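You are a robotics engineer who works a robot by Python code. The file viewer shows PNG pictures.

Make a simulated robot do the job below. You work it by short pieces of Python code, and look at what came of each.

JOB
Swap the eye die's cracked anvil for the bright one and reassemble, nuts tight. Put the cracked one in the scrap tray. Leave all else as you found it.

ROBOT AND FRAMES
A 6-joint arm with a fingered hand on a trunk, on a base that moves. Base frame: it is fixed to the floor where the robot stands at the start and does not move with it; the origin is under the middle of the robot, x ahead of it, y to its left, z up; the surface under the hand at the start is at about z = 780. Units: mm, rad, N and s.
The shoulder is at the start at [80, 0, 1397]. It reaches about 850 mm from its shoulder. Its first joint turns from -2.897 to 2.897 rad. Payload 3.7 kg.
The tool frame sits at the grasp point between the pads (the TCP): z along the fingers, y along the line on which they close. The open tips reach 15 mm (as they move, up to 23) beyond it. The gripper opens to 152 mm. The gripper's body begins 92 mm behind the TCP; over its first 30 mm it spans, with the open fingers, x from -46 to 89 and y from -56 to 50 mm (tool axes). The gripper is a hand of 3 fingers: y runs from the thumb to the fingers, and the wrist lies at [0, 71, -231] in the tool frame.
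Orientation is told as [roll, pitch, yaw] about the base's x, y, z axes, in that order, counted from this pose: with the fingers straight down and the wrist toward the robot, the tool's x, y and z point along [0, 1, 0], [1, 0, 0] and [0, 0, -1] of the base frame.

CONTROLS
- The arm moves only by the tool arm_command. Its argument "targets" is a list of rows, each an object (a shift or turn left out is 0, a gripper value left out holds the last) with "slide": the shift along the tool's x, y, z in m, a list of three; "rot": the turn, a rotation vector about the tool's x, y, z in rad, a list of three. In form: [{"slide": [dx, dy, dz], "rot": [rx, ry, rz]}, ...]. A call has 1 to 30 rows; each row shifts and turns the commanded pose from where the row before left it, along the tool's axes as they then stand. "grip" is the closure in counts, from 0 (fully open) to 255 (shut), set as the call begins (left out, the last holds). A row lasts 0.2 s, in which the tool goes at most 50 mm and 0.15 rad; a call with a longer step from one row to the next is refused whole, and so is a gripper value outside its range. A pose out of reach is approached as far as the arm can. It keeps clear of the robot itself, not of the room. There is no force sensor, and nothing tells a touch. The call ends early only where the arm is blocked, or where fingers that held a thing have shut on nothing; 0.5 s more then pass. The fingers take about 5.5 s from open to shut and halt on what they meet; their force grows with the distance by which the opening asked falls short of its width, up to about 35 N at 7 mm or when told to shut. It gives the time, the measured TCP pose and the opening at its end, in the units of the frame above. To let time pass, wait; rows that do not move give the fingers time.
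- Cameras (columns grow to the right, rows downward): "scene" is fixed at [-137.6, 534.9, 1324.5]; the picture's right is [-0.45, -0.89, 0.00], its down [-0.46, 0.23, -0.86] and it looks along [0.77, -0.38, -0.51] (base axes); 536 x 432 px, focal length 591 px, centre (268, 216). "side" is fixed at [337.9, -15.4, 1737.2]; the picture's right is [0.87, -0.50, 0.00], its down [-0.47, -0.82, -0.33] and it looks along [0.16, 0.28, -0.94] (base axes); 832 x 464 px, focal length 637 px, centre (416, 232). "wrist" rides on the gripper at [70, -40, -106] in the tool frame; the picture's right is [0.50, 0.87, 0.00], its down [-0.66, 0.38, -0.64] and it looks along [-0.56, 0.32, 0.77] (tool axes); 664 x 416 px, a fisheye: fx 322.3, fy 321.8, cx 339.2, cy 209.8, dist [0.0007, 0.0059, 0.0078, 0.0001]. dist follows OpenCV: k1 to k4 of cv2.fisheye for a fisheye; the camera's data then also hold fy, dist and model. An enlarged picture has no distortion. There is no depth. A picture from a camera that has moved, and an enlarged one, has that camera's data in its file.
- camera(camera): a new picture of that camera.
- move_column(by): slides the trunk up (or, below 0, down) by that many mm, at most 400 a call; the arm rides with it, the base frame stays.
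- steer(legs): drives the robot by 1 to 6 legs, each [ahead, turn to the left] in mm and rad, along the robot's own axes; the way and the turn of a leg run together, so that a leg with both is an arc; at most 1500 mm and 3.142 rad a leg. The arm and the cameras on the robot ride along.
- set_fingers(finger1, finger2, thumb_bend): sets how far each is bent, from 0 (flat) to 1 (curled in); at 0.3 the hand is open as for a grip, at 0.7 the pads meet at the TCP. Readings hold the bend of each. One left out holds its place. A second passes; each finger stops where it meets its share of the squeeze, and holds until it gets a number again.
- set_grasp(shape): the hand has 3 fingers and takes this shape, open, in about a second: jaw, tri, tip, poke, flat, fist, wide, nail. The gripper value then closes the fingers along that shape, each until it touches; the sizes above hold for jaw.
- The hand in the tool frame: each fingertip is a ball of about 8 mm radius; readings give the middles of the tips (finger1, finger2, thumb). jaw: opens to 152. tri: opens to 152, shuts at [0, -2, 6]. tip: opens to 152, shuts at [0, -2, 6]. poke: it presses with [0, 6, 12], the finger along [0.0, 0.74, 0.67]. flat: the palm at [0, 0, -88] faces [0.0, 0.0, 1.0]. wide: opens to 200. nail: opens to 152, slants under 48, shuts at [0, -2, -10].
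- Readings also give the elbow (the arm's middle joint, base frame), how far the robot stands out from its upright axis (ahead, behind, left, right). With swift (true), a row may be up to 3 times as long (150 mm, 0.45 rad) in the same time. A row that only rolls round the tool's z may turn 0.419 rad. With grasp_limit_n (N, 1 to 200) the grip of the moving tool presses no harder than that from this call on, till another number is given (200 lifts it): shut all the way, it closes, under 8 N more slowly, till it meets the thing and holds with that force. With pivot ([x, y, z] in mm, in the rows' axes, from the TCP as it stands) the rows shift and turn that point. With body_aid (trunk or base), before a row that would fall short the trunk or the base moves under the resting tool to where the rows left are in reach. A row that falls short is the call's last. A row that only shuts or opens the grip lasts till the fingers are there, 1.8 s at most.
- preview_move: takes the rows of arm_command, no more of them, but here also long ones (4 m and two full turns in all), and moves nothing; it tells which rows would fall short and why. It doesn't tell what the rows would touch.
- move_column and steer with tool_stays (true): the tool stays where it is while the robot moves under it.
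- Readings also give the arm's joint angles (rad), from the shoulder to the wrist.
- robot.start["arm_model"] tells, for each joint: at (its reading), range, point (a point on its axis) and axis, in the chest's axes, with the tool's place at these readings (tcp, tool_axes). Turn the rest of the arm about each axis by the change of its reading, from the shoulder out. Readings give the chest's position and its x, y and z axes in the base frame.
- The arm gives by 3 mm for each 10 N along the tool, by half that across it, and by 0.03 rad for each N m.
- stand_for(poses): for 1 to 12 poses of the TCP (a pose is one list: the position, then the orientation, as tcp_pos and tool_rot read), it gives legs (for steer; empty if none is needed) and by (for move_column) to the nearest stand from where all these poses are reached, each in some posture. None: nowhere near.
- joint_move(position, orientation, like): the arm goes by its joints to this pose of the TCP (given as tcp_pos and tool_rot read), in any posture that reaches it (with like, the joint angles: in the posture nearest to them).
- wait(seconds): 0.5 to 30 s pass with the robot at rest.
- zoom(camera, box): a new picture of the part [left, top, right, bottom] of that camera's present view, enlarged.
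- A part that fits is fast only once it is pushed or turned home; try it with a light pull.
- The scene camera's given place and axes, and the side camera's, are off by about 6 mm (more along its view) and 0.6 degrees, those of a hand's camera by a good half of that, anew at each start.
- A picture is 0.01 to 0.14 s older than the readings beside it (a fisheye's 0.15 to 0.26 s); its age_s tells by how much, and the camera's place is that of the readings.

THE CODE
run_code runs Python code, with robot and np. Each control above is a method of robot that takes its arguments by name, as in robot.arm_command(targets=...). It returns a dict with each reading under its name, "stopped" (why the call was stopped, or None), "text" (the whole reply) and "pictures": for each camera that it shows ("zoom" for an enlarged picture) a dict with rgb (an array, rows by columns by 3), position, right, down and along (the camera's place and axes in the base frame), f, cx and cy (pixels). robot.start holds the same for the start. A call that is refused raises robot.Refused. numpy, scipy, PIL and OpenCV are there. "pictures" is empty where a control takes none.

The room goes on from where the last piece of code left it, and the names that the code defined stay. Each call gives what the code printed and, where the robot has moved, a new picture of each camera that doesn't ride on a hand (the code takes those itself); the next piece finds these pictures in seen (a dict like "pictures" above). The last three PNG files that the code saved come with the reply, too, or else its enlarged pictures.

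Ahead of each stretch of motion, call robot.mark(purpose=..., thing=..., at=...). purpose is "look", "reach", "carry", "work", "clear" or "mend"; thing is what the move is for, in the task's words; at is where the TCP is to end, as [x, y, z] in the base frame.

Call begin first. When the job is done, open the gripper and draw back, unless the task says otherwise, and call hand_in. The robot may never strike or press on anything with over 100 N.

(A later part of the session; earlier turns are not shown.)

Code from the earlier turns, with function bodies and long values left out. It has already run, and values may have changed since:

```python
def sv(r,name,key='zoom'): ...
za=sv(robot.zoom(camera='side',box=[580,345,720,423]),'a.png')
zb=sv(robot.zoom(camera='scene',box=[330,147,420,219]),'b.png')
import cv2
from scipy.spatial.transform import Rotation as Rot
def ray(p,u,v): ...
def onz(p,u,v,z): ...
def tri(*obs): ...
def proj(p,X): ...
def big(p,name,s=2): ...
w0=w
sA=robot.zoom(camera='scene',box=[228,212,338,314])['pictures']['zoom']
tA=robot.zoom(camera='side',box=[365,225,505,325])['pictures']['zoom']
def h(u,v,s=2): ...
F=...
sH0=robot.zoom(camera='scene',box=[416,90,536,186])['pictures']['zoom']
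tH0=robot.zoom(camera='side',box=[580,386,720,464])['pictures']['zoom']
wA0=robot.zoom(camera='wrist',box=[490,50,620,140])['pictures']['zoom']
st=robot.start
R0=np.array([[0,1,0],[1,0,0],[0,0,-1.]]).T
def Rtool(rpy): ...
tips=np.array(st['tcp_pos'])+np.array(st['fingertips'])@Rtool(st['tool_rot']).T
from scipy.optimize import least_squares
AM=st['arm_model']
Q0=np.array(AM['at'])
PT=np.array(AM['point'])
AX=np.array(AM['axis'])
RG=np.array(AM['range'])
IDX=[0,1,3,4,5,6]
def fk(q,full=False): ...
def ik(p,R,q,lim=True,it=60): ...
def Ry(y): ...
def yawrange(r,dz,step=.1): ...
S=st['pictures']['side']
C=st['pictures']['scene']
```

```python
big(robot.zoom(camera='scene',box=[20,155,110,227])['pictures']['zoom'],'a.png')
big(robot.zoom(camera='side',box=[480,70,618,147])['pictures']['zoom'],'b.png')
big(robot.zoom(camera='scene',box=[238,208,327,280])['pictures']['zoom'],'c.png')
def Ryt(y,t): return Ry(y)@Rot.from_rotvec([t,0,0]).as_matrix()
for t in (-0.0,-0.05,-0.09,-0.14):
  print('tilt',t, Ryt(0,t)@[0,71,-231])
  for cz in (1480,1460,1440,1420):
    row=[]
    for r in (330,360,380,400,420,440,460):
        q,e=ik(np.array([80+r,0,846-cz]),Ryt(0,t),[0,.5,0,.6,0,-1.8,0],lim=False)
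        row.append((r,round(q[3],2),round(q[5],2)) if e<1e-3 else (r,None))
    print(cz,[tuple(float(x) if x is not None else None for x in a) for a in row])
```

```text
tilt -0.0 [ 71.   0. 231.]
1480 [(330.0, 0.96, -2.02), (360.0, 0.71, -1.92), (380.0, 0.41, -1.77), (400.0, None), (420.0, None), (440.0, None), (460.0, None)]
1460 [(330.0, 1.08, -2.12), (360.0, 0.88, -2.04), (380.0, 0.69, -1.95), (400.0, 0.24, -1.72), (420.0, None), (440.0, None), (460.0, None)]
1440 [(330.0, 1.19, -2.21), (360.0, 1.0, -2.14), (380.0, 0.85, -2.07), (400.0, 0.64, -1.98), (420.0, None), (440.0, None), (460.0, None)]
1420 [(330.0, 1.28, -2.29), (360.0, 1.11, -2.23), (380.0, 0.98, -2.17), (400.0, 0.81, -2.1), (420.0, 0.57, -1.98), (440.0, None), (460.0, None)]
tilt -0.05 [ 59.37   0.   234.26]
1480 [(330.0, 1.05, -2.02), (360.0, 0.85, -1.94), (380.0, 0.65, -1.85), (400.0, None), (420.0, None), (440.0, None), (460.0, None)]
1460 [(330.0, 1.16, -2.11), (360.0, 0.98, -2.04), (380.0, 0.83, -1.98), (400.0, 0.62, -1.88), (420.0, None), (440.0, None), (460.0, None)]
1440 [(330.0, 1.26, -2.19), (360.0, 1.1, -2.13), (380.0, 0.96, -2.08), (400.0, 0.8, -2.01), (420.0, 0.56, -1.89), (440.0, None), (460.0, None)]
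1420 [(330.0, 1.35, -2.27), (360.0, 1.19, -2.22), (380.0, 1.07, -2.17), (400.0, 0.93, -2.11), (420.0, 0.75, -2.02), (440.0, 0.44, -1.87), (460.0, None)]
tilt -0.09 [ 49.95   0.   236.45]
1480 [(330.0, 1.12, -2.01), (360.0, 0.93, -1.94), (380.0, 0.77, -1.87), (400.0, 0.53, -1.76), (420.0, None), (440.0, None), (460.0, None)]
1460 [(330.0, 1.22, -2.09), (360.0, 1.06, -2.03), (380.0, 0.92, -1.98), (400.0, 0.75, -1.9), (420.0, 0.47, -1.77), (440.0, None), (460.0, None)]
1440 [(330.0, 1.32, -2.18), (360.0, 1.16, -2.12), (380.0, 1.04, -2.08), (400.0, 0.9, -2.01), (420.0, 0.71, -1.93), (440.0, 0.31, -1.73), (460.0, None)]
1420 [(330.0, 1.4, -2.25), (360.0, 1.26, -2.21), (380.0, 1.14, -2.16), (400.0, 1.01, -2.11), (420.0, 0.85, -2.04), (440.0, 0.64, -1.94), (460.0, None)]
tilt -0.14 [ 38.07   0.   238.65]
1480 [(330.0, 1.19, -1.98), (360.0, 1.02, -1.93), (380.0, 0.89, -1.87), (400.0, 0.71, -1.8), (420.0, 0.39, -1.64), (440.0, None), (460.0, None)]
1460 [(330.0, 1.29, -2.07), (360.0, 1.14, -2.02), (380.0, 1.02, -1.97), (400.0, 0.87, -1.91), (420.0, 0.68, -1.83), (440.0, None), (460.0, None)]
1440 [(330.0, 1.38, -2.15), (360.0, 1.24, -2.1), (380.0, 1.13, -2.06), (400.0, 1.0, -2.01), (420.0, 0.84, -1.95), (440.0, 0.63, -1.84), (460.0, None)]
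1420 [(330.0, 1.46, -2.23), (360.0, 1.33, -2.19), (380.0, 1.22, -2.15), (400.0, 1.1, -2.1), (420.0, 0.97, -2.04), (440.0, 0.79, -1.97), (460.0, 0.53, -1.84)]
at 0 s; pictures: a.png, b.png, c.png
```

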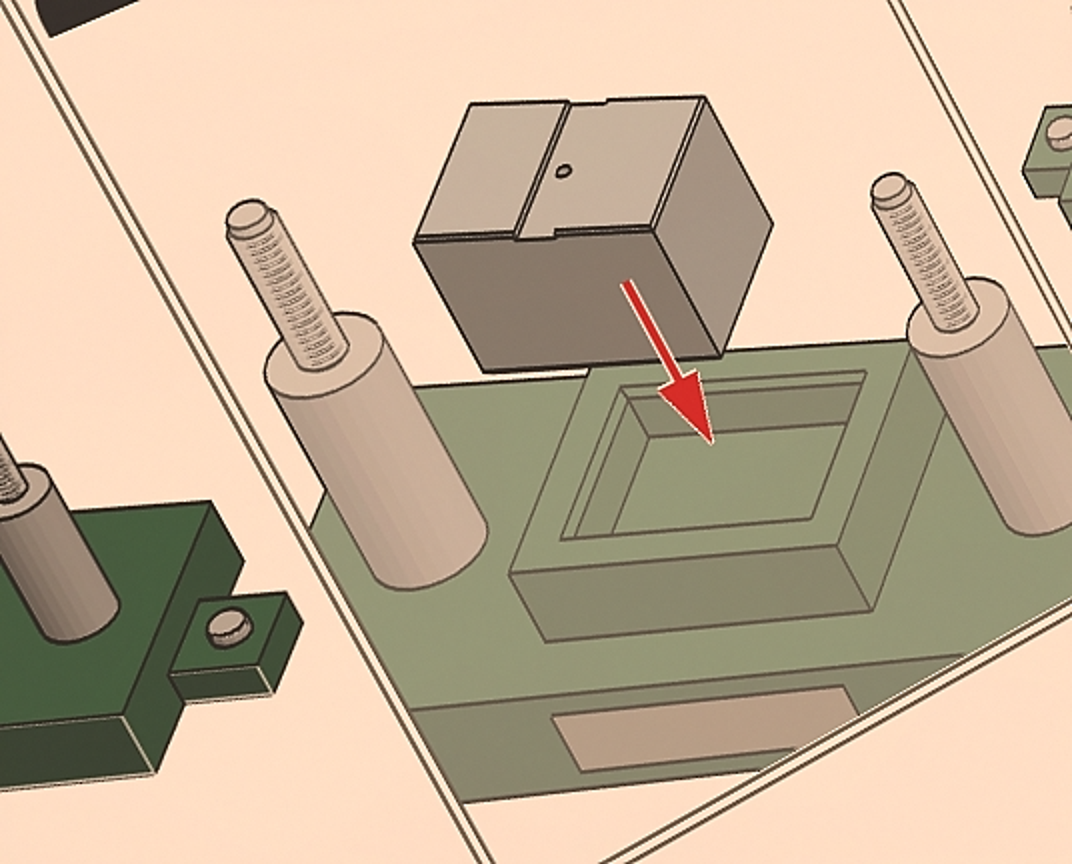

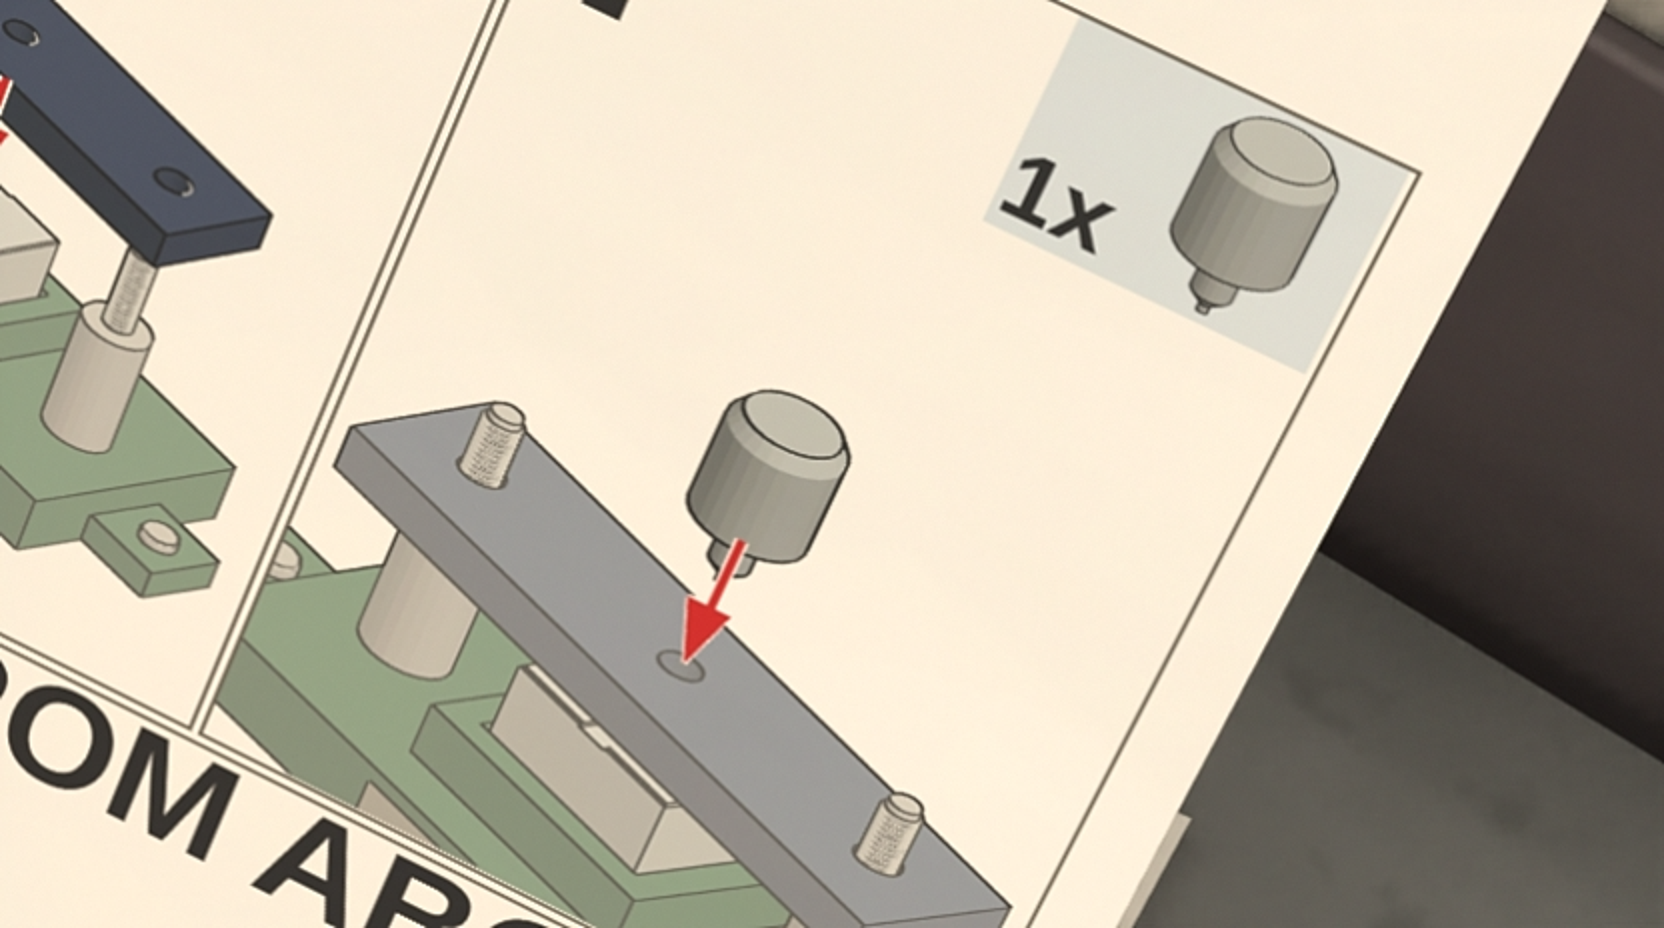

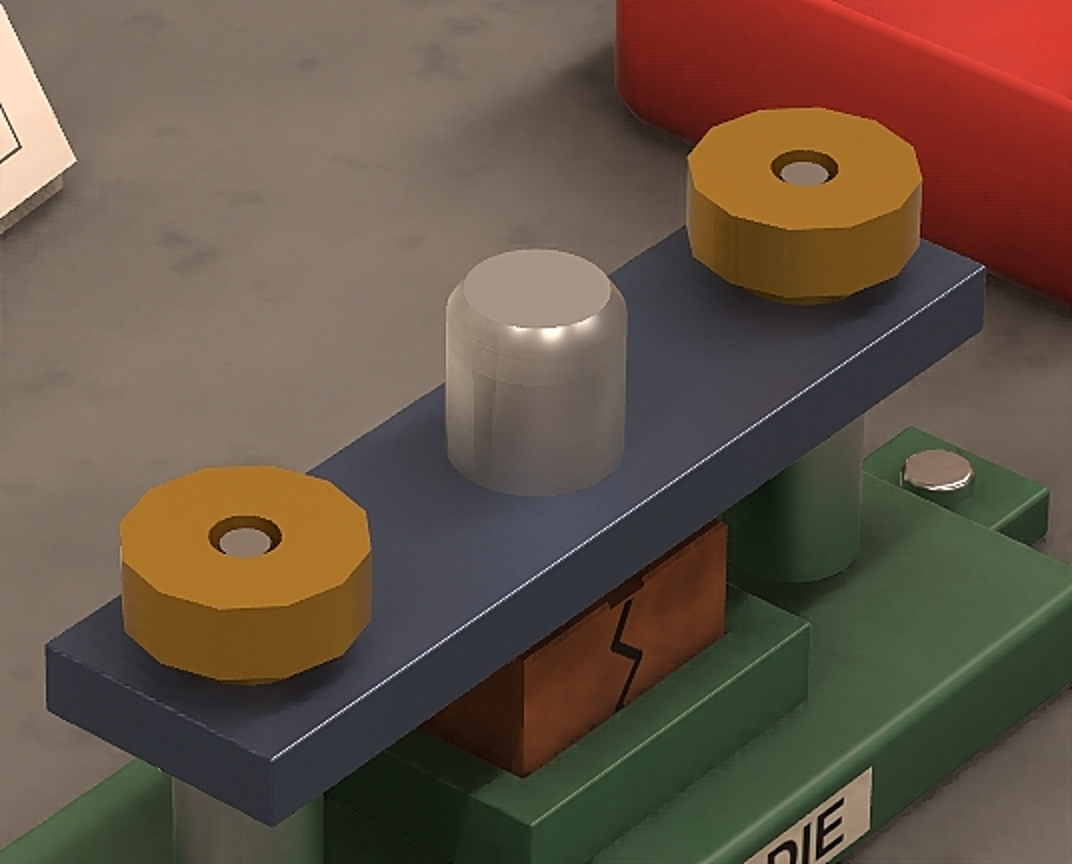

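```python
for i in range(3):
    r=robot.camera(camera='wrist');print(r['text'][:300].replace('\n',' | '),r['pictures']['wrist']['position'])
print(r.keys())
OBS=[]  # (camkey, pic, u, v, name or known xyz, sigma_px)
def add(cam,p,uv,name,s=2,sig=.7): OBS.append((cam,p,*h(*uv,s),name,sig))
for k,(a,b) in F.items():
    if k.startswith('base') or k.startswith('anv'): continue
    add('scene',sA,a,k);add('side',tA,b,k)
for k,a,b,c in [('a1',(450,188),(235,154),(726,920)),('a2',(339,124),(191,187),(883,678)),('a3',(269,265),(304,221),(556,665)),('a4',(381,332),(346,186),None),('a3b',(240,273),(296,285),(441,616)),('ahole',(359,227),(268,189),(641,798))]:
    add('side',za,a,k,1,1);add('scene',zb,b,k,1,1)
    if c: add('wrist',wA0,c,k,2,1.5)
for i,uv in enumerate([(150,532),(727,398),(950,725)]): add('scene',sH0,uv,tips[i],2,5)
add('side',tH0,(372,652),tips[0],2,8)
for i,uv in enumerate([(523,106),(342,300),(162,106)]): add('wrist',w0,uv,tips[i],1,3)
def corr(cam,p,x):
    q=dict(p);M=np.array([p['right'],p['down'],p['along']]).T
    U,_,V=np.linalg.svd(M);M=U@V
    M2=M@cv2.Rodrigues(np.array(x[3:6],float))[0]
    q['position']=p['position']+M@x[:3];q['right'],q['down'],q['along']=M2.T
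    return q
CAM={'scene':np.zeros(6),'side':np.zeros(6),'wrist':np.zeros(6)}
def bundle(extra=lambda P:[],verbose=True):
    names=sorted({o[4] for o in OBS if isinstance(o[4],str)})
    X0=[]
    for n in names:
        ob=[(corr(o[0],o[1],CAM[o[0]]),o[2],o[3]) for o in OBS if isinstance(o[4],str) and o[4]==n]
        X0.append(tri(*ob)[0])
    x0=np.r_[CAM['scene'],CAM['side'],CAM['wrist'],np.ravel(X0)]
    def res(x):
        C_={'scene':x[:6],'side':x[6:12],'wrist':x[12:18]};P=dict(zip(names,x[18:].reshape(-1,3)));out=[];cache={}
        for cam,p,u,v,n,sg in OBS:
            if id(p) not in cache: cache[id(p)]=corr(cam,p,C_[cam])
            out+=list((proj(cache[id(p)],P[n] if isinstance(n,str) else n)[0]-[u,v])/sg)
        s=np.array([4,4,8,.007,.007,.007])
        return np.r_[out,x[:6]/s,x[6:12]/s,x[12:18]/(s*.55),extra(P)]
    sol=least_squares(res,x0,x_scale='jac');x=sol.x
    CAM.update(scene=x[:6],side=x[6:12],wrist=x[12:18]);P=dict(zip(names,x[18:].reshape(-1,3)))
    if verbose:
        print('cost',sol.cost,len(sol.fun))
        for k in CAM: print(k,CAM[k][:3],np.degrees(CAM[k][3:]))
    return P
def ex(P):
    o=[(P['a3b'][2]-780)/3,(P['earL_fb'][2]-P['a3b'][2])/.4]
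    for a,b in [('nutL','nutR'),('pl_fl','pl_fr'),('pl_fl','pl_bl'),('boltL','boltR')]: o.append((P[a][2]-P[b][2])/.1)
    o+=list(((P['nutL']+P['nutR']-P['boltL']-P['boltR'])/2)[:2]/.15)
    return o
P=bundle(ex)
for k in ('nutL','nutR','punch','pl_fl','earL_fb','ahole','a3b'): print(k,P[k])
```

```text
taken [ 479.  -130.  1014.9]
taken [ 479.  -130.  1014.9]
taken [ 479.  -130.  1014.9]
dict_keys(['stopped', 'text', 'taken', 'pictures'])
cost 7.785820521251675 150
scene [ 0.45  0.57 -0.3 ] [-0.34 -0.2  -0.14]
side [ 2.86 -0.36  1.07] [0.19 0.29 0.1 ]
wrist [ 0.14 -0.68 -0.5 ] [ 0.01 -0.05  0.05]
nutL [479.64 243.92 853.72]
nutR [522.14 145.2  853.72]
punch [500.84 194.43 862.1 ]
pl_fl [457.29 251.22 838.64]
earL_fb [452.19 278.18 781.02]
ahole [671.87 -94.9  803.53]
a3b [647.68 -91.03 781.11]
at 0 s; pictures: none, as the robot has not moved
```

```python
def show(r):
    print({k:r.get(k) for k in ('stopped','clock','tcp_pos','tool_rot','grip_width','bend','fingertips','joint angles','chest position')})
robot.mark(purpose='reach',thing='right nut of the eye die',at=[655,45,989])
r=robot.move_column(by=80);print(r['text'])
r=robot.steer(legs=[[101,0.41]]);print(r['text'])
last=r
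```

```text
clock: 1.5
tcp_pos: [519.7, -199.2, 989.6]
tool_rot: [0.0, 0.0, 0.0]
grip_width: 151.8
shape: jaw
bend: [0.3, 0.3, 0.3]
fingertips: [[72.9, 42.0, 5.8], [-72.9, 41.7, 6.2], [0.2, -83.7, 5.9]]
joint angles: [0.372, 0.958, 0.0, 0.4, -0.262, -2.007, -0.403]
elbow: [360.3, -109.1, 1311.8]
trunk travel left (down, up): [-837.0, 3.0]
robot x, y, heading: [1.3, 1.5, -0.002]
stands out: [650.0, 268.0, 304.0, 304.0]
chest position: [0.3, -1.2, 1476.4]
chest axes: [[1.0, 0.0, -0.0001], [0.0, 1.0, 0.0001], [0.0001, -0.0001, 1.0]]
clock: 3.3
tcp_pos: [652.5, 44.1, 990.5]
tool_rot: [0.0, 0.0, 0.412]
grip_width: 151.8
shape: jaw
bend: [0.3, 0.3, 0.3]
fingertips: [[72.9, 42.0, 5.8], [-72.9, 41.7, 6.2], [0.2, -83.7, 5.9]]
joint angles: [0.374, 0.958, 0.0, 0.4, -0.262, -2.009, -0.403]
elbow: [470.7, 65.2, 1312.0]
trunk travel left (down, up): [-837.0, 3.0]
robot x, y, heading: [98.0, 16.3, 0.412]
stands out: [648.0, 268.0, 304.0, 304.0]
chest position: [97.3, 18.7, 1475.2]
chest axes: [[0.9165, 0.4001, 0.0017], [-0.4001, 0.9165, 0.0007], [-0.0013, -0.0013, 1.0]]
at 3 s; pictures: scene, side
```

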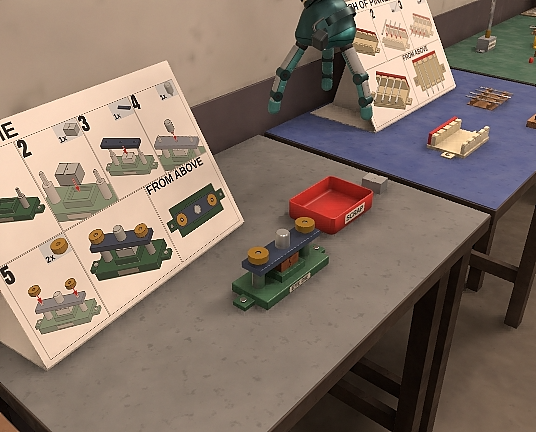

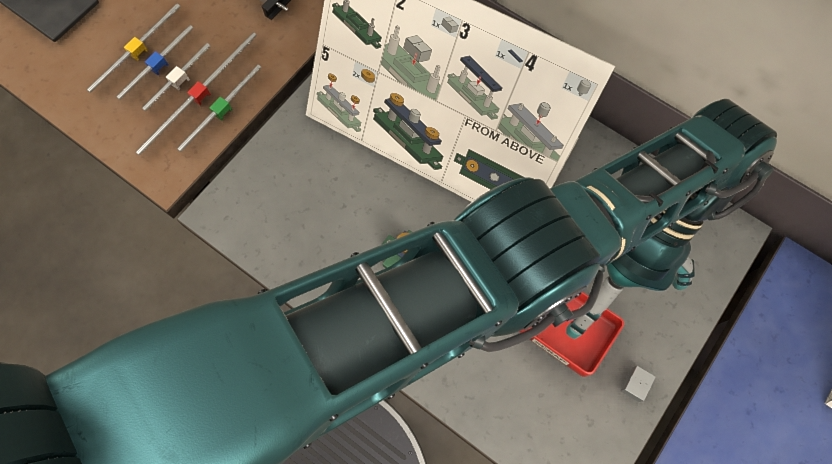

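```python
w1=robot.camera(camera='wrist')['pictures']['wrist'];big(w1,'a.png')
print(w1['position'],np.array(last['tcp_pos'])+Rtool(last['tool_rot'])@[70,-40,-106])
cp=np.array(last['tcp_pos'],float);cR=Rtool(last['tool_rot']);cyaw=0.412
def rows_from(poses):
    p,R=cp.copy(),cR.copy();rows=[]
    for p2,R2 in poses:
        rows.append({'slide':list(map(float,R.T@(p2-p)/1000)),'rot':list(map(float,Rot.from_matrix(R.T@R2).as_rotvec()))});p,R=p2,R2
    return rows
def simq(poses,q=None):
    q=np.array(last['joint angles']) if q is None else q
    c=np.array(last['chest position']);A=np.array(last['chest axes']);out=[]
    for p,R in poses:
        q,e=ik(A@(p-c),A@R,q,lim=False);out.append(np.r_[q,e*1000])
    return np.array(out)
tg=np.array([522,145,895.]);N=24
poses=[]
for s in np.linspace(0,1,N+1)[1:]:
    u=s*s*(3-2*s)
    poses.append((cp+(tg-cp)*u,Ry(cyaw+(-2.55-cyaw)*s)))
print(simq(poses))
print(robot.preview_move(targets=rows_from(poses))['text'])
```

```text
[ 588.1   90.9 1096.2] [ 587.82   92.22 1096.5 ]
[[ 0.39  0.97  0.    0.38 -0.19 -2.03 -0.29  0.  ]
 [ 0.4   0.98  0.    0.36 -0.11 -2.03 -0.17  0.  ]
 [ 0.41  0.95  0.    0.4  -0.03 -2.06 -0.05  0.  ]
 [ 0.42  0.91  0.    0.49  0.05 -2.09  0.08  0.  ]
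 [ 0.43  0.86  0.    0.58  0.14 -2.12  0.22  0.  ]
 [ 0.44  0.81  0.    0.67  0.23 -2.14  0.36  0.  ]
 [ 0.44  0.75  0.    0.76  0.32 -2.14  0.5   0.  ]
 [ 0.45  0.7   0.    0.85  0.4  -2.14  0.65  0.  ]
 [ 0.45  0.64  0.    0.93  0.47 -2.11  0.79  0.  ]
 [ 0.46  0.59  0.    1.02  0.54 -2.08  0.93  0.  ]
 [ 0.46  0.53  0.    1.1   0.6  -2.03  1.06  0.  ]
 [ 0.45  0.47  0.    1.17  0.64 -1.97  1.19  0.  ]
 [ 0.45  0.42  0.    1.24  0.67 -1.91  1.3   0.  ]
 [ 0.44  0.36  0.    1.31  0.69 -1.83  1.42  0.  ]
 [ 0.43  0.31  0.    1.37  0.7  -1.75  1.53  0.  ]
 [ 0.42  0.26  0.    1.43  0.7  -1.67  1.63  0.  ]
 [ 0.4   0.21  0.    1.48  0.69 -1.58  1.74  0.  ]
 [ 0.39  0.17  0.    1.52  0.67 -1.49  1.85  0.  ]
 [ 0.36  0.12  0.    1.56  0.64 -1.4   1.96  0.  ]
 [ 0.34  0.09  0.    1.59  0.6  -1.31  2.08  0.  ]
 [ 0.31  0.05  0.    1.62  0.54 -1.23  2.21  0.  ]
 [ 0.28  0.03  0.    1.64  0.48 -1.15  2.35  0.  ]
 [ 0.26  0.01  0.    1.66  0.39 -1.09  2.5   0.  ]
 [ 0.23 -0.    0.    1.68  0.3  -1.04  2.67  0.  ]]
would fall short: row 6, 7, 8, 9, 10, 11, 12, 13, 14, 15, 16, 17, 18, 19, 20, 21, 22, 23, 24 (row 6: joint 3 at its end (1 is at the shoulder); short by 9.0 mm and 0.122 rad; another posture of the arm reaches the last pose; with body_aid the robot looks for a place from which the rows are in reach)
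fingertips at the last pose, as now bent (base frame): [[530.0, 62.0, 888.0], [448.0, 183.0, 888.0], [594.0, 193.0, 888.0]]
at 3 s; pictures: scene, side, a.png
```

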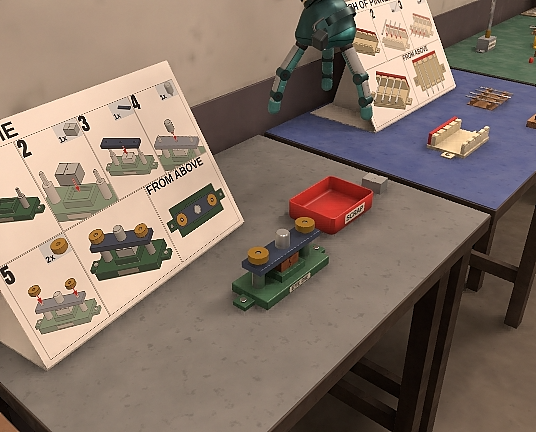

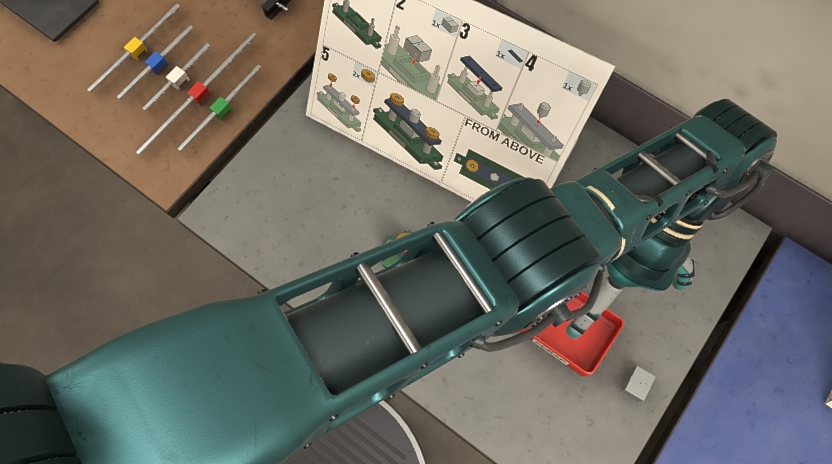

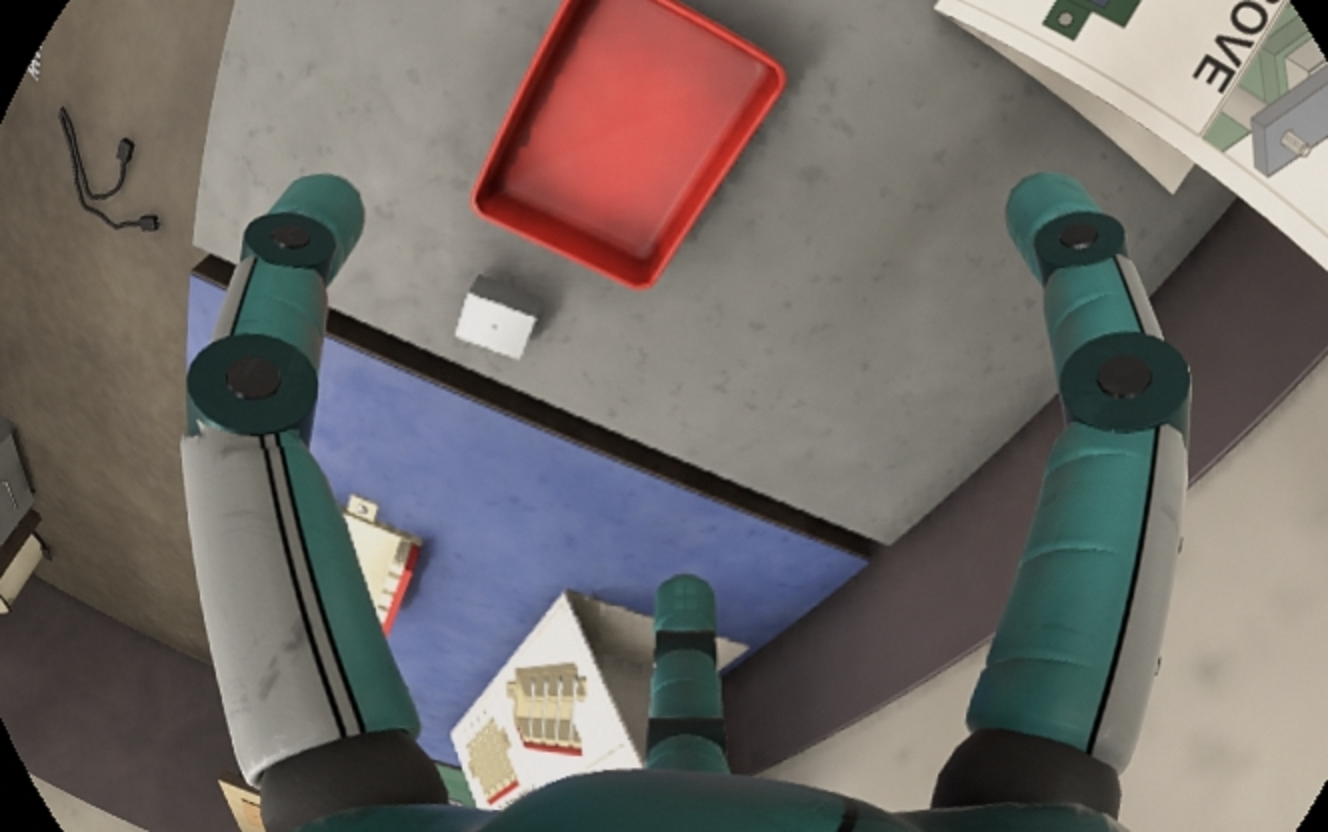

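```python
wA1=robot.zoom(camera='wrist',box=[195,105,305,215])['pictures']['zoom'];big(wA1,'a.png')
sH1=robot.zoom(camera='scene',box=[260,35,380,131])['pictures']['zoom'];big(sH1,'b.png')
rd1=last
def jpath(tg,R,N,ease=True):
    c=np.array(last['chest position']);A=np.array(last['chest axes']);U,_,V=np.linalg.svd(A);A=U@V
    qa,_=ik(A@(cp-c),A@cR,last['joint angles'],lim=False)
    return qa,c,A
qa,c,A=jpath(tg,None,0)
qb=simq(poses)[-1][:7]
poses=[]
N=26
for s in np.linspace(0,1,N+1)[1:]:
    p,R=fk(qa+(qb-qa)*s);poses.append((c+A.T@p,Rot.from_matrix(A.T@R).as_matrix()))
poses[-1]=(tg,Ry(-2.55))
for (p,R),rw in zip(poses,rows_from(poses)): print(p,Rot.from_matrix(R@R0.T).as_euler('xyz'),round(np.linalg.norm(rw['rot']),3))
print(robot.preview_move(targets=rows_from(poses))['text'])
```

```text
[662.08  41.72 979.53] [-0.07 -0.06  0.33] 0.12
[670.47  39.27 970.06] [-0.13 -0.12  0.25] 0.12
[677.52  36.77 961.96] [-0.17 -0.18  0.17] 0.12
[683.09  34.26 955.06] [-0.21 -0.25  0.08] 0.121
[687.06  31.81 949.17] [-0.24 -0.32 -0.01] 0.121
[689.38  29.48 944.1 ] [-0.25 -0.39 -0.1 ] 0.122
[690.01  27.35 939.68] [-0.25 -0.45 -0.2 ] 0.122
[688.95  25.51 935.72] [-0.24 -0.51 -0.32] 0.123
[686.23  24.07 932.05] [-0.21 -0.57 -0.44] 0.123
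[681.93  23.14 928.53] [-0.17 -0.61 -0.57] 0.124
[676.15  22.82 925.04] [-0.12 -0.65 -0.71] 0.124
[669.01  23.24 921.48] [-0.06 -0.67 -0.86] 0.125
[660.67  24.51 917.8 ] [ 0.   -0.68 -1.02] 0.125
[651.3   26.75 913.96] [ 0.07 -0.67 -1.17] 0.126
[641.07  30.05 910.  ] [ 0.13 -0.65 -1.32] 0.126
[630.18  34.51 905.97] [ 0.18 -0.62 -1.47] 0.127
[618.82  40.19 901.94] [ 0.22 -0.57 -1.61] 0.128
[607.19  47.15 898.06] [ 0.25 -0.52 -1.74] 0.128
[595.44  55.4  894.47] [ 0.26 -0.46 -1.86] 0.129
[583.77  64.94 891.37] [ 0.26 -0.39 -1.97] 0.129
[572.31  75.74 888.96] [ 0.25 -0.32 -2.07] 0.13
[561.2   87.72 887.45] [ 0.22 -0.25 -2.17] 0.131
[550.55 100.79 887.08] [ 0.19 -0.18 -2.27] 0.131
[540.43 114.81 888.06] [ 0.13 -0.12 -2.36] 0.132
[530.91 129.61 890.64] [ 0.07 -0.06 -2.46] 0.133
[522. 145. 895.] [ 0.    0.   -2.55] 0.133
every row is in reach
fingertips at the last pose, as now bent (base frame): [[530.0, 62.0, 888.0], [448.0, 184.0, 888.0], [594.0, 193.0, 888.0]]
at 3 s; pictures: scene, side, a.png, b.png
```

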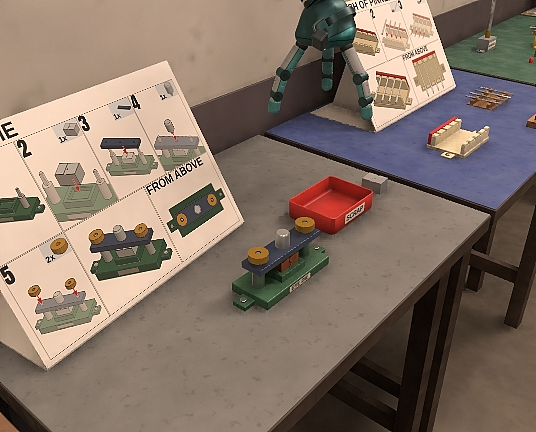

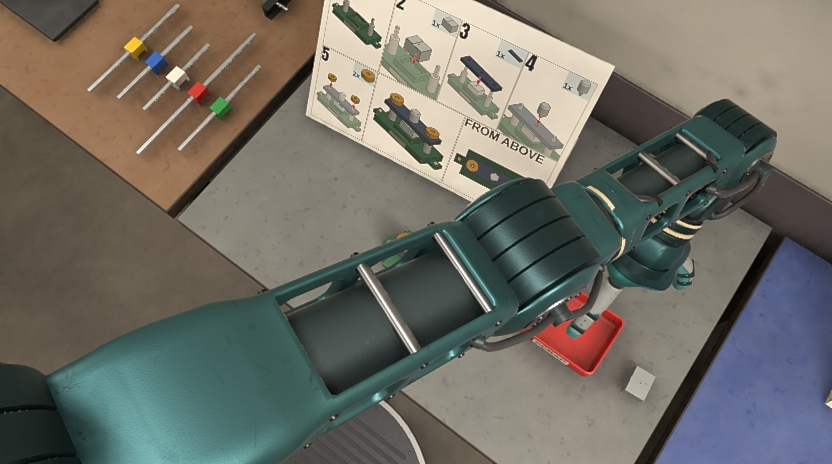

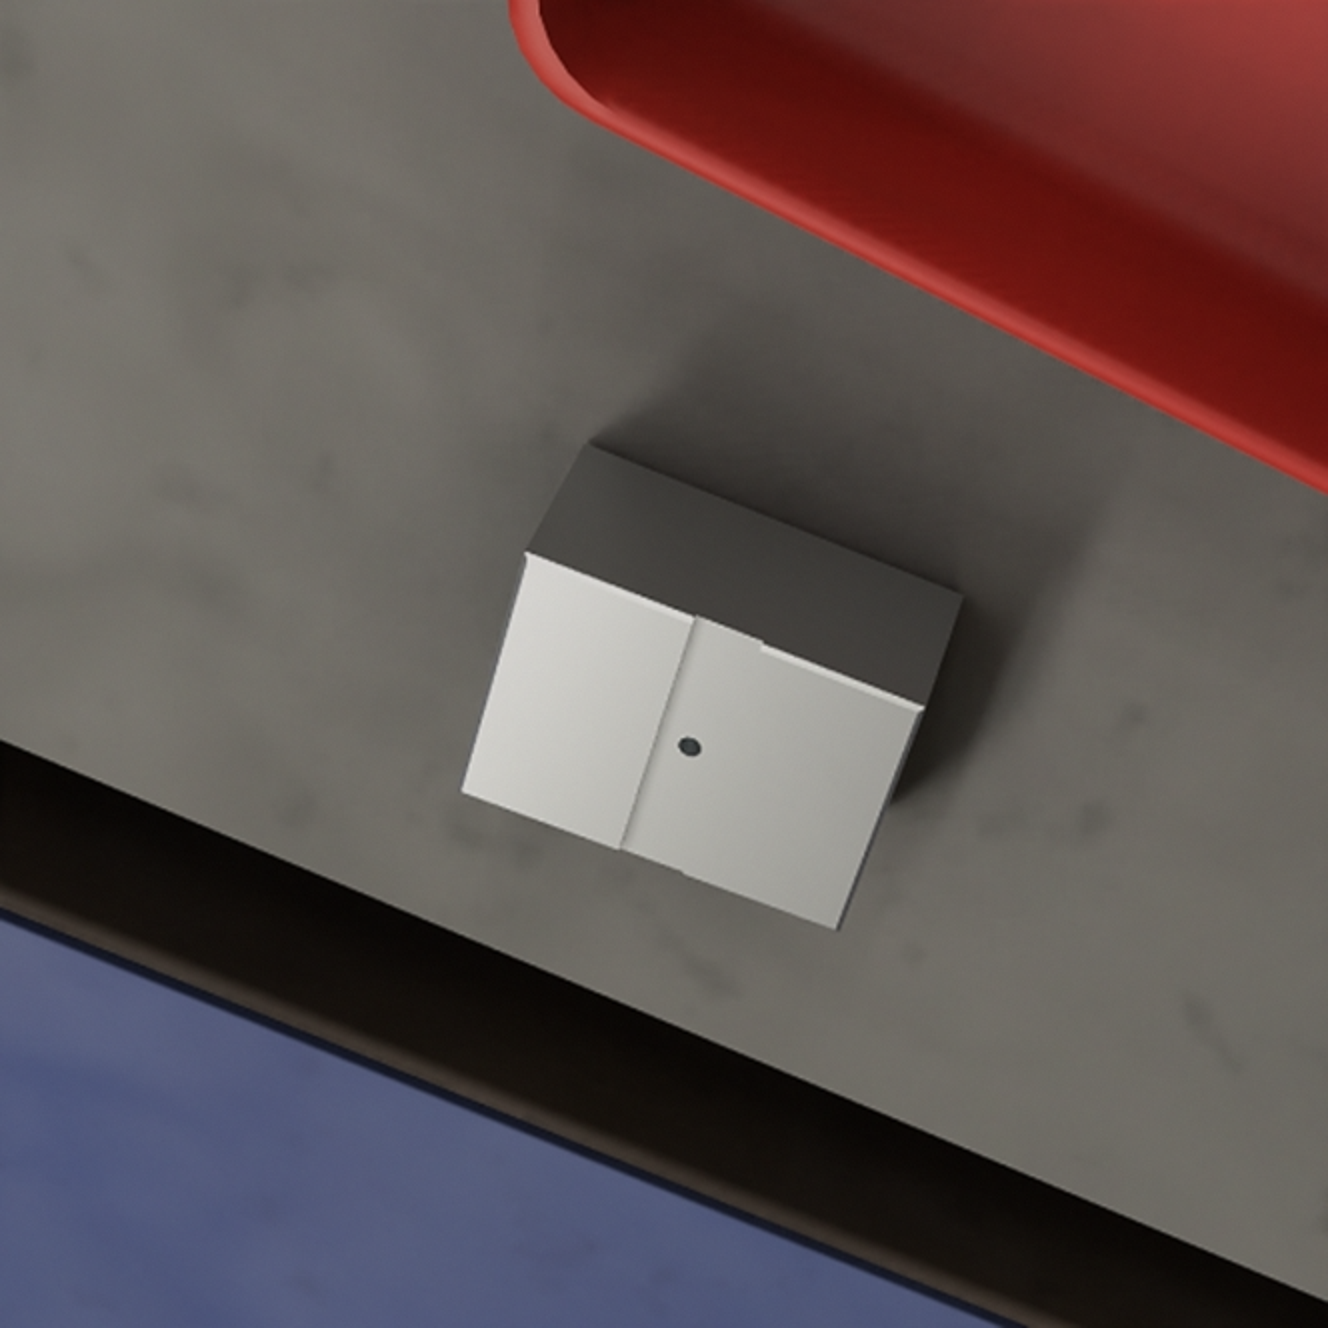

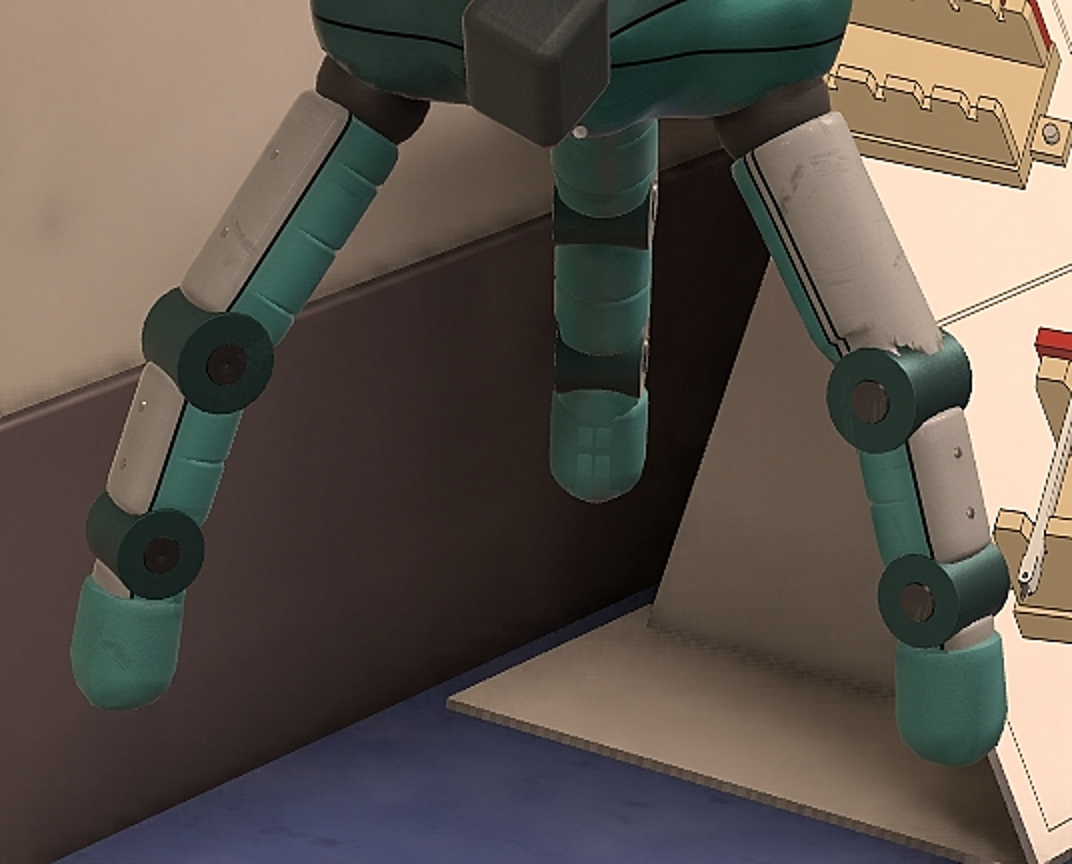

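```python
def ss(s): s=np.clip(s,0,1); return s*s*(3-2*s)
tg=np.array([522,145,890.])
N=22
poses=[]
for s in np.linspace(0,1,N+1)[1:]:
    uz=1-(1-s)**3; uxy=s+0.8*s*s*(1-s)
    p=cp+(tg-cp)*[uxy,uxy,uz]
    poses.append((p,Ry(cyaw+(-2.55-cyaw)*s)))
print(simq(poses))
print(robot.preview_move(targets=rows_from(poses))['text'])
```

```text
[[ 0.38  0.96  0.    0.34 -0.17 -1.98 -0.26  0.  ]
 [ 0.39  1.    0.    0.22 -0.08 -1.91 -0.12  1.07]
 [ 0.4   0.96  0.    0.26  0.   -1.92  0.01  0.01]
 [ 0.4   0.88  0.    0.4   0.09 -1.97  0.14  0.01]
 [ 0.41  0.81  0.    0.51  0.18 -1.99  0.28  0.  ]
 [ 0.42  0.75  0.    0.61  0.27 -2.    0.42  0.  ]
 [ 0.42  0.68  0.    0.71  0.36 -2.    0.57  0.  ]
 [ 0.43  0.62  0.    0.81  0.44 -1.98  0.71  0.  ]
 [ 0.43  0.56  0.    0.9   0.51 -1.95  0.85  0.  ]
 [ 0.43  0.5   0.    0.99  0.57 -1.91  0.99  0.  ]
 [ 0.43  0.44  0.    1.07  0.62 -1.85  1.12  0.  ]
 [ 0.43  0.39  0.    1.15  0.66 -1.79  1.25  0.  ]
 [ 0.42  0.33  0.    1.23  0.68 -1.72  1.38  0.  ]
 [ 0.42  0.28  0.    1.3   0.69 -1.65  1.5   0.  ]
 [ 0.4   0.23  0.    1.37  0.7  -1.56  1.62  0.  ]
 [ 0.39  0.18  0.    1.43  0.68 -1.48  1.75  0.  ]
 [ 0.37  0.14  0.    1.48  0.66 -1.39  1.88  0.  ]
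 [ 0.35  0.1   0.    1.53  0.62 -1.31  2.01  0.  ]
 [ 0.32  0.07  0.    1.57  0.57 -1.22  2.15  0.  ]
 [ 0.29  0.04  0.    1.61  0.5  -1.14  2.31  0.  ]
 [ 0.26  0.01  0.    1.64  0.41 -1.07  2.48  0.  ]
 [ 0.23 -0.    0.    1.66  0.3  -1.02  2.66  0.  ]]
every row is in reach
fingertips at the last pose, as now bent (base frame): [[530.0, 62.0, 883.0], [448.0, 183.0, 883.0], [594.0, 193.0, 883.0]]
at 3 s; pictures: scene, side
```

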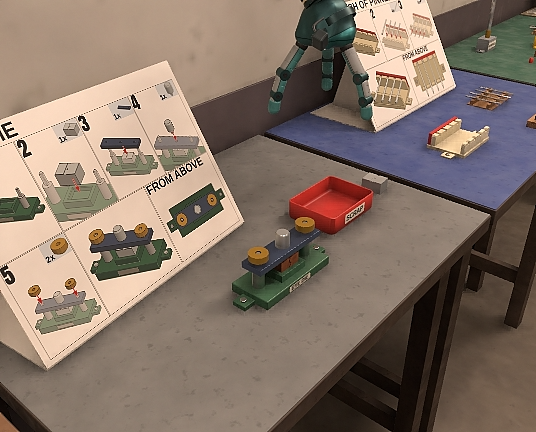

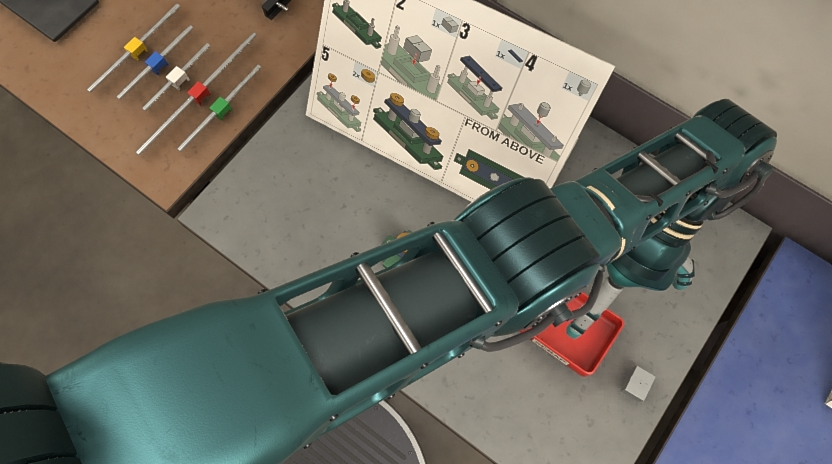

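```python
LOG=[]
def run(poses,**kw):
    global cp,cR,last,cyaw
    assert len(poses)<=30
    r=robot.arm_command(targets=rows_from(poses),**kw)
    for p,R in poses:
        y=Rot.from_matrix(R@R0.T).as_euler('xyz')[2];cyaw+=(y-cyaw+np.pi)%(2*np.pi)-np.pi
    cp,cR=np.array(poses[-1][0],float),poses[-1][1];last=r
    LOG.append((cp.copy(),cR.copy(),{k:v for k,v in r.items() if k!='pictures'}))
    e=Rot.from_matrix(Rtool(r['tool_rot'])@cR.T).as_rotvec()
    print('t',r['clock'],'STOP:' if r['stopped'] else '',r['stopped'] or '','cmd',cp,round(cyaw,3),'err',np.array(r['tcp_pos'])-cp,(e*1000).round(),'w',r['grip_width'],'q',r['joint angles'],'tr',r['trunk travel left (down, up)'][1])
    return r
tg=np.array([522,145,895.]);N=22;poses=[]
for s in np.linspace(0,1,N+1)[1:]:
    uz=1-(1-s)**3.4; uxy=s+0.8*s*s*(1-s)+0.35*s*(1-s)**6
    poses.append((cp+(tg-cp)*[uxy,uxy,uz],Ry(cyaw+(-2.55-cyaw)*s)))
print(simq(poses)[:9])
pv=robot.preview_move(targets=rows_from(poses))['text'];print(pv)
if pv.startswith('every'):
    robot.mark(purpose='reach',thing='right nut of the eye die',at=[522,145,895])
    r=run(poses,grip=178);print(r['text'],r['pictures'].keys())
    w2=robot.camera(camera='wrist')['pictures']['wrist'];big(w2,'a.png')
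    sH2=robot.zoom(camera='scene',box=[245,150,365,246])['pictures']['zoom'];big(sH2,'b.png')
```

```text
[[ 0.38  0.94  0.    0.39 -0.17 -2.01 -0.26  0.  ]
 [ 0.38  0.94  0.    0.35 -0.08 -1.98 -0.12  0.  ]
 [ 0.39  0.9   0.    0.38  0.01 -1.98  0.01  0.  ]
 [ 0.4   0.85  0.    0.45  0.1  -1.99  0.15  0.  ]
 [ 0.41  0.79  0.    0.53  0.19 -2.    0.29  0.  ]
 [ 0.41  0.74  0.    0.63  0.27 -2.01  0.43  0.  ]
 [ 0.42  0.68  0.    0.72  0.36 -2.    0.57  0.  ]
 [ 0.43  0.62  0.    0.81  0.44 -1.98  0.71  0.  ]
 [ 0.43  0.56  0.    0.91  0.51 -1.95  0.86  0.  ]]
every row is in reach
fingertips at the last pose, as now bent (base frame): [[530.0, 62.0, 888.0], [448.0, 183.0, 888.0], [593.0, 193.0, 888.0]]
t 8.3   cmd [522. 145. 895.] -2.55 err [ 1.5  2.2 -0.1] [-1. -4. -1.] w 45.4 q [0.227, -0.002, 0.0, 1.669, 0.302, -1.026, 2.663] tr 3.0
clock: 8.3
tcp_pos: [523.5, 147.2, 894.9]
tool_rot: [0.003, 0.003, -2.551]
grip_width: 45.4
shape: jaw
bend: [0.58, 0.58, 0.58]
fingertips: [[27.1, 15.5, 5.9], [-27.5, 15.9, 6.3], [0.1, -30.7, 6.5]]
joint angles: [0.227, -0.002, 0.0, 1.669, 0.302, -1.026, 2.663]
elbow: [205.9, 58.6, 1134.6]
joints allow a turn about the tool's z of: [0.175, -1.745]
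trunk travel left (down, up): [-837.0, 3.0]
robot x, y, heading: [98.0, 16.3, 0.412]
stands out: [515.0, 268.0, 304.0, 304.0]
chest position: [98.5, 20.4, 1476.7]
chest axes: [[0.9163, 0.4005, -0.0001], [-0.4005, 0.9163, 0.0001], [0.0002, 0.0, 1.0]] dict_keys([])
at 8 s; pictures: scene, side, a.png, b.png
```

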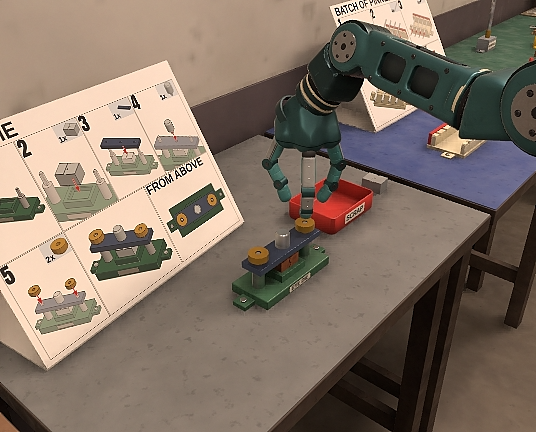

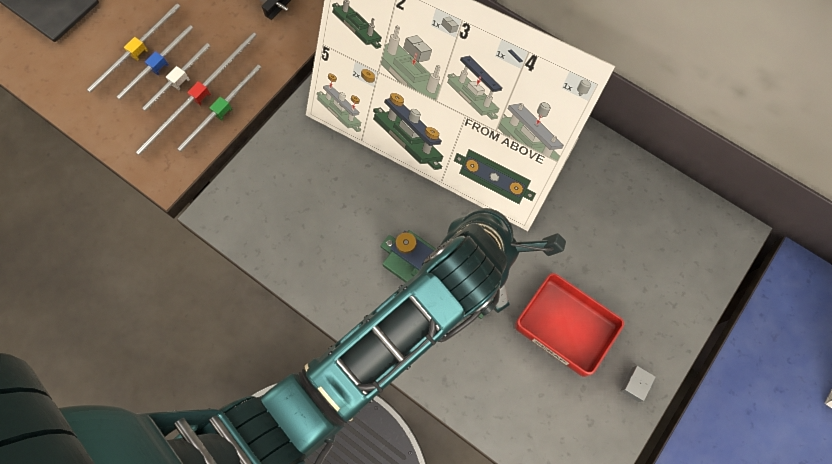

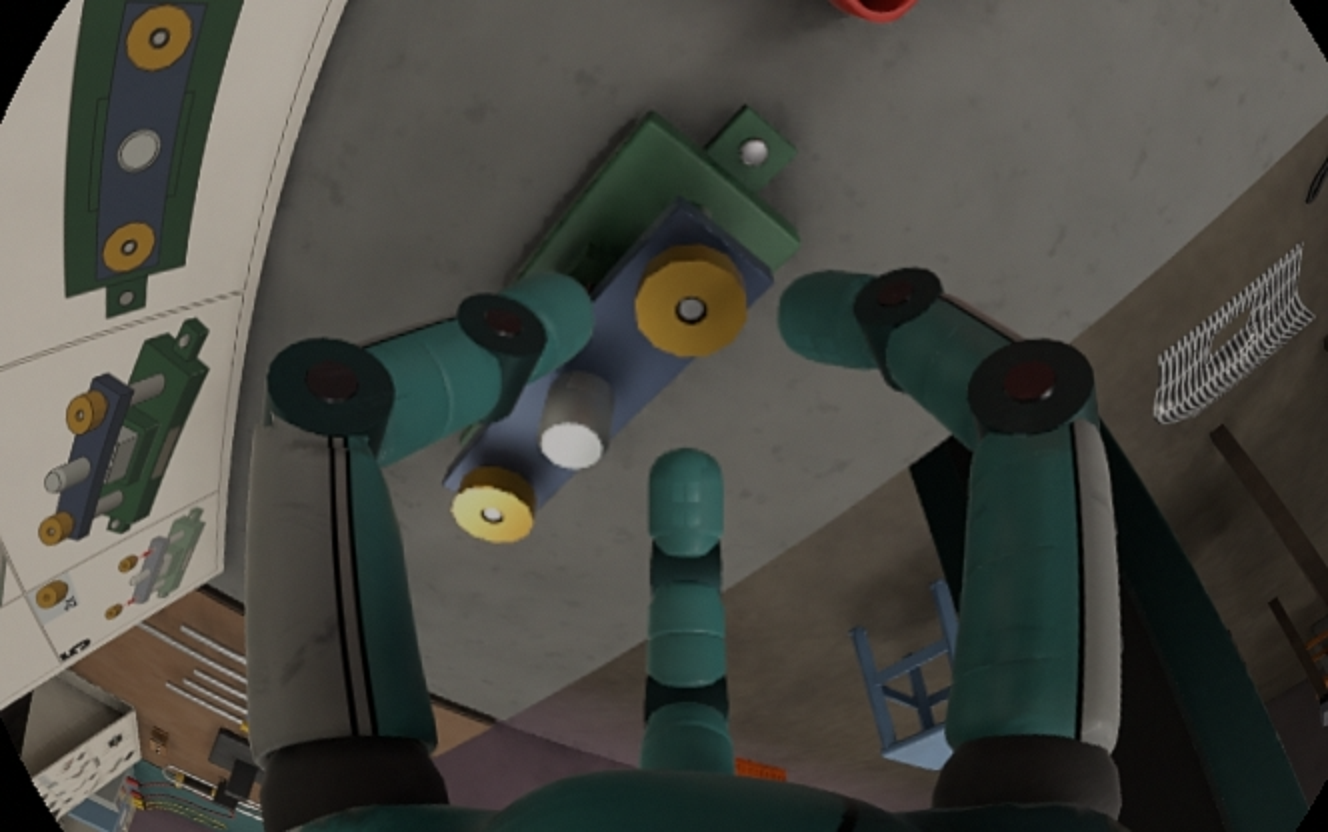

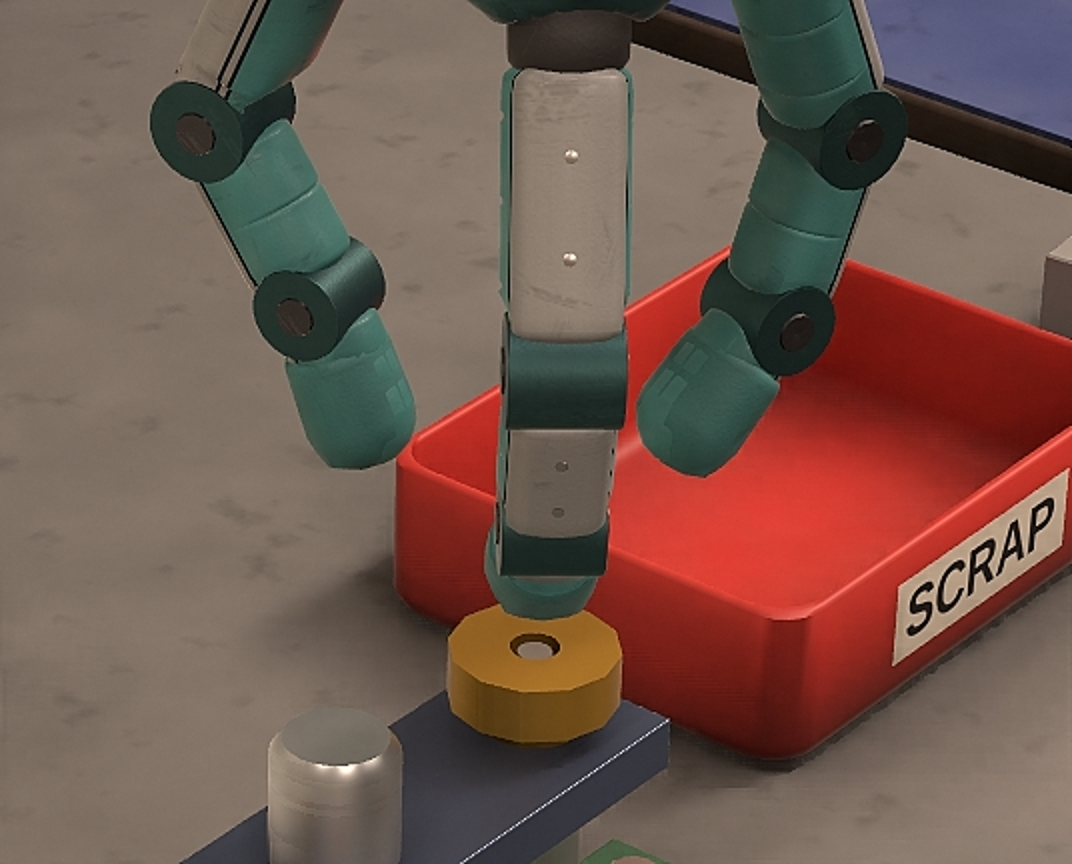

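```python
rd2=last
w2a=robot.zoom(camera='wrist',box=[280,45,420,185])['pictures']['zoom'];big(w2a,'a.png')
w2b=robot.zoom(camera='wrist',box=[200,150,330,280])['pictures']['zoom'];big(w2b,'b.png')
print(w2['position'],np.array(last['tcp_pos'])+Rtool(last['tool_rot'])@[70,-40,-106])
for p,rd in ((w0,st),(w1,rd1),(w2,rd2)):
    R=Rtool(rd['tool_rot']);print(R.T@(p['position']-rd['tcp_pos']),np.round(R.T@np.array([p['right'],p['down'],p['along']]).T*1000))
for k in ('nutR','studR','pl_fr','boltR'): print(k,(proj(corr('wrist',w2a,CAM['wrist']),P[k])+.5)*2-.5)
for k in ('nutL','punch','pl_bl'): print(k,(proj(corr('wrist',w2b,CAM['wrist']),P[k])+.5)*2-.5)
```

```text
[596.3 110.3 998.9] [ 595.26  111.42 1001.23]
[  68.9  -41.5 -105.8] [[ 500. -663. -558.]
 [ 866.  383.  321.]
 [   1. -643.  766.]]
[  68.67  -40.27 -105.7 ] [[ 498. -665. -556.]
 [ 867.  381.  322.]
 [  -2. -643.  766.]]
[  71.5   -40.23 -103.67] [[ 500. -662. -559.]
 [ 866.  383.  322.]
 [   1. -645.  764.]]
nutR [[ 586.86 1054.59]]
studR [[ 587.65 1050.95]]
pl_fr [[946.87 932.31]]
boltR [[874.87 324.67]]
nutL [[ 465.71 1068.91]]
punch [[871.03 725.69]]
pl_bl [[206.03 922.81]]
at 8 s; pictures: a.png, b.png
```

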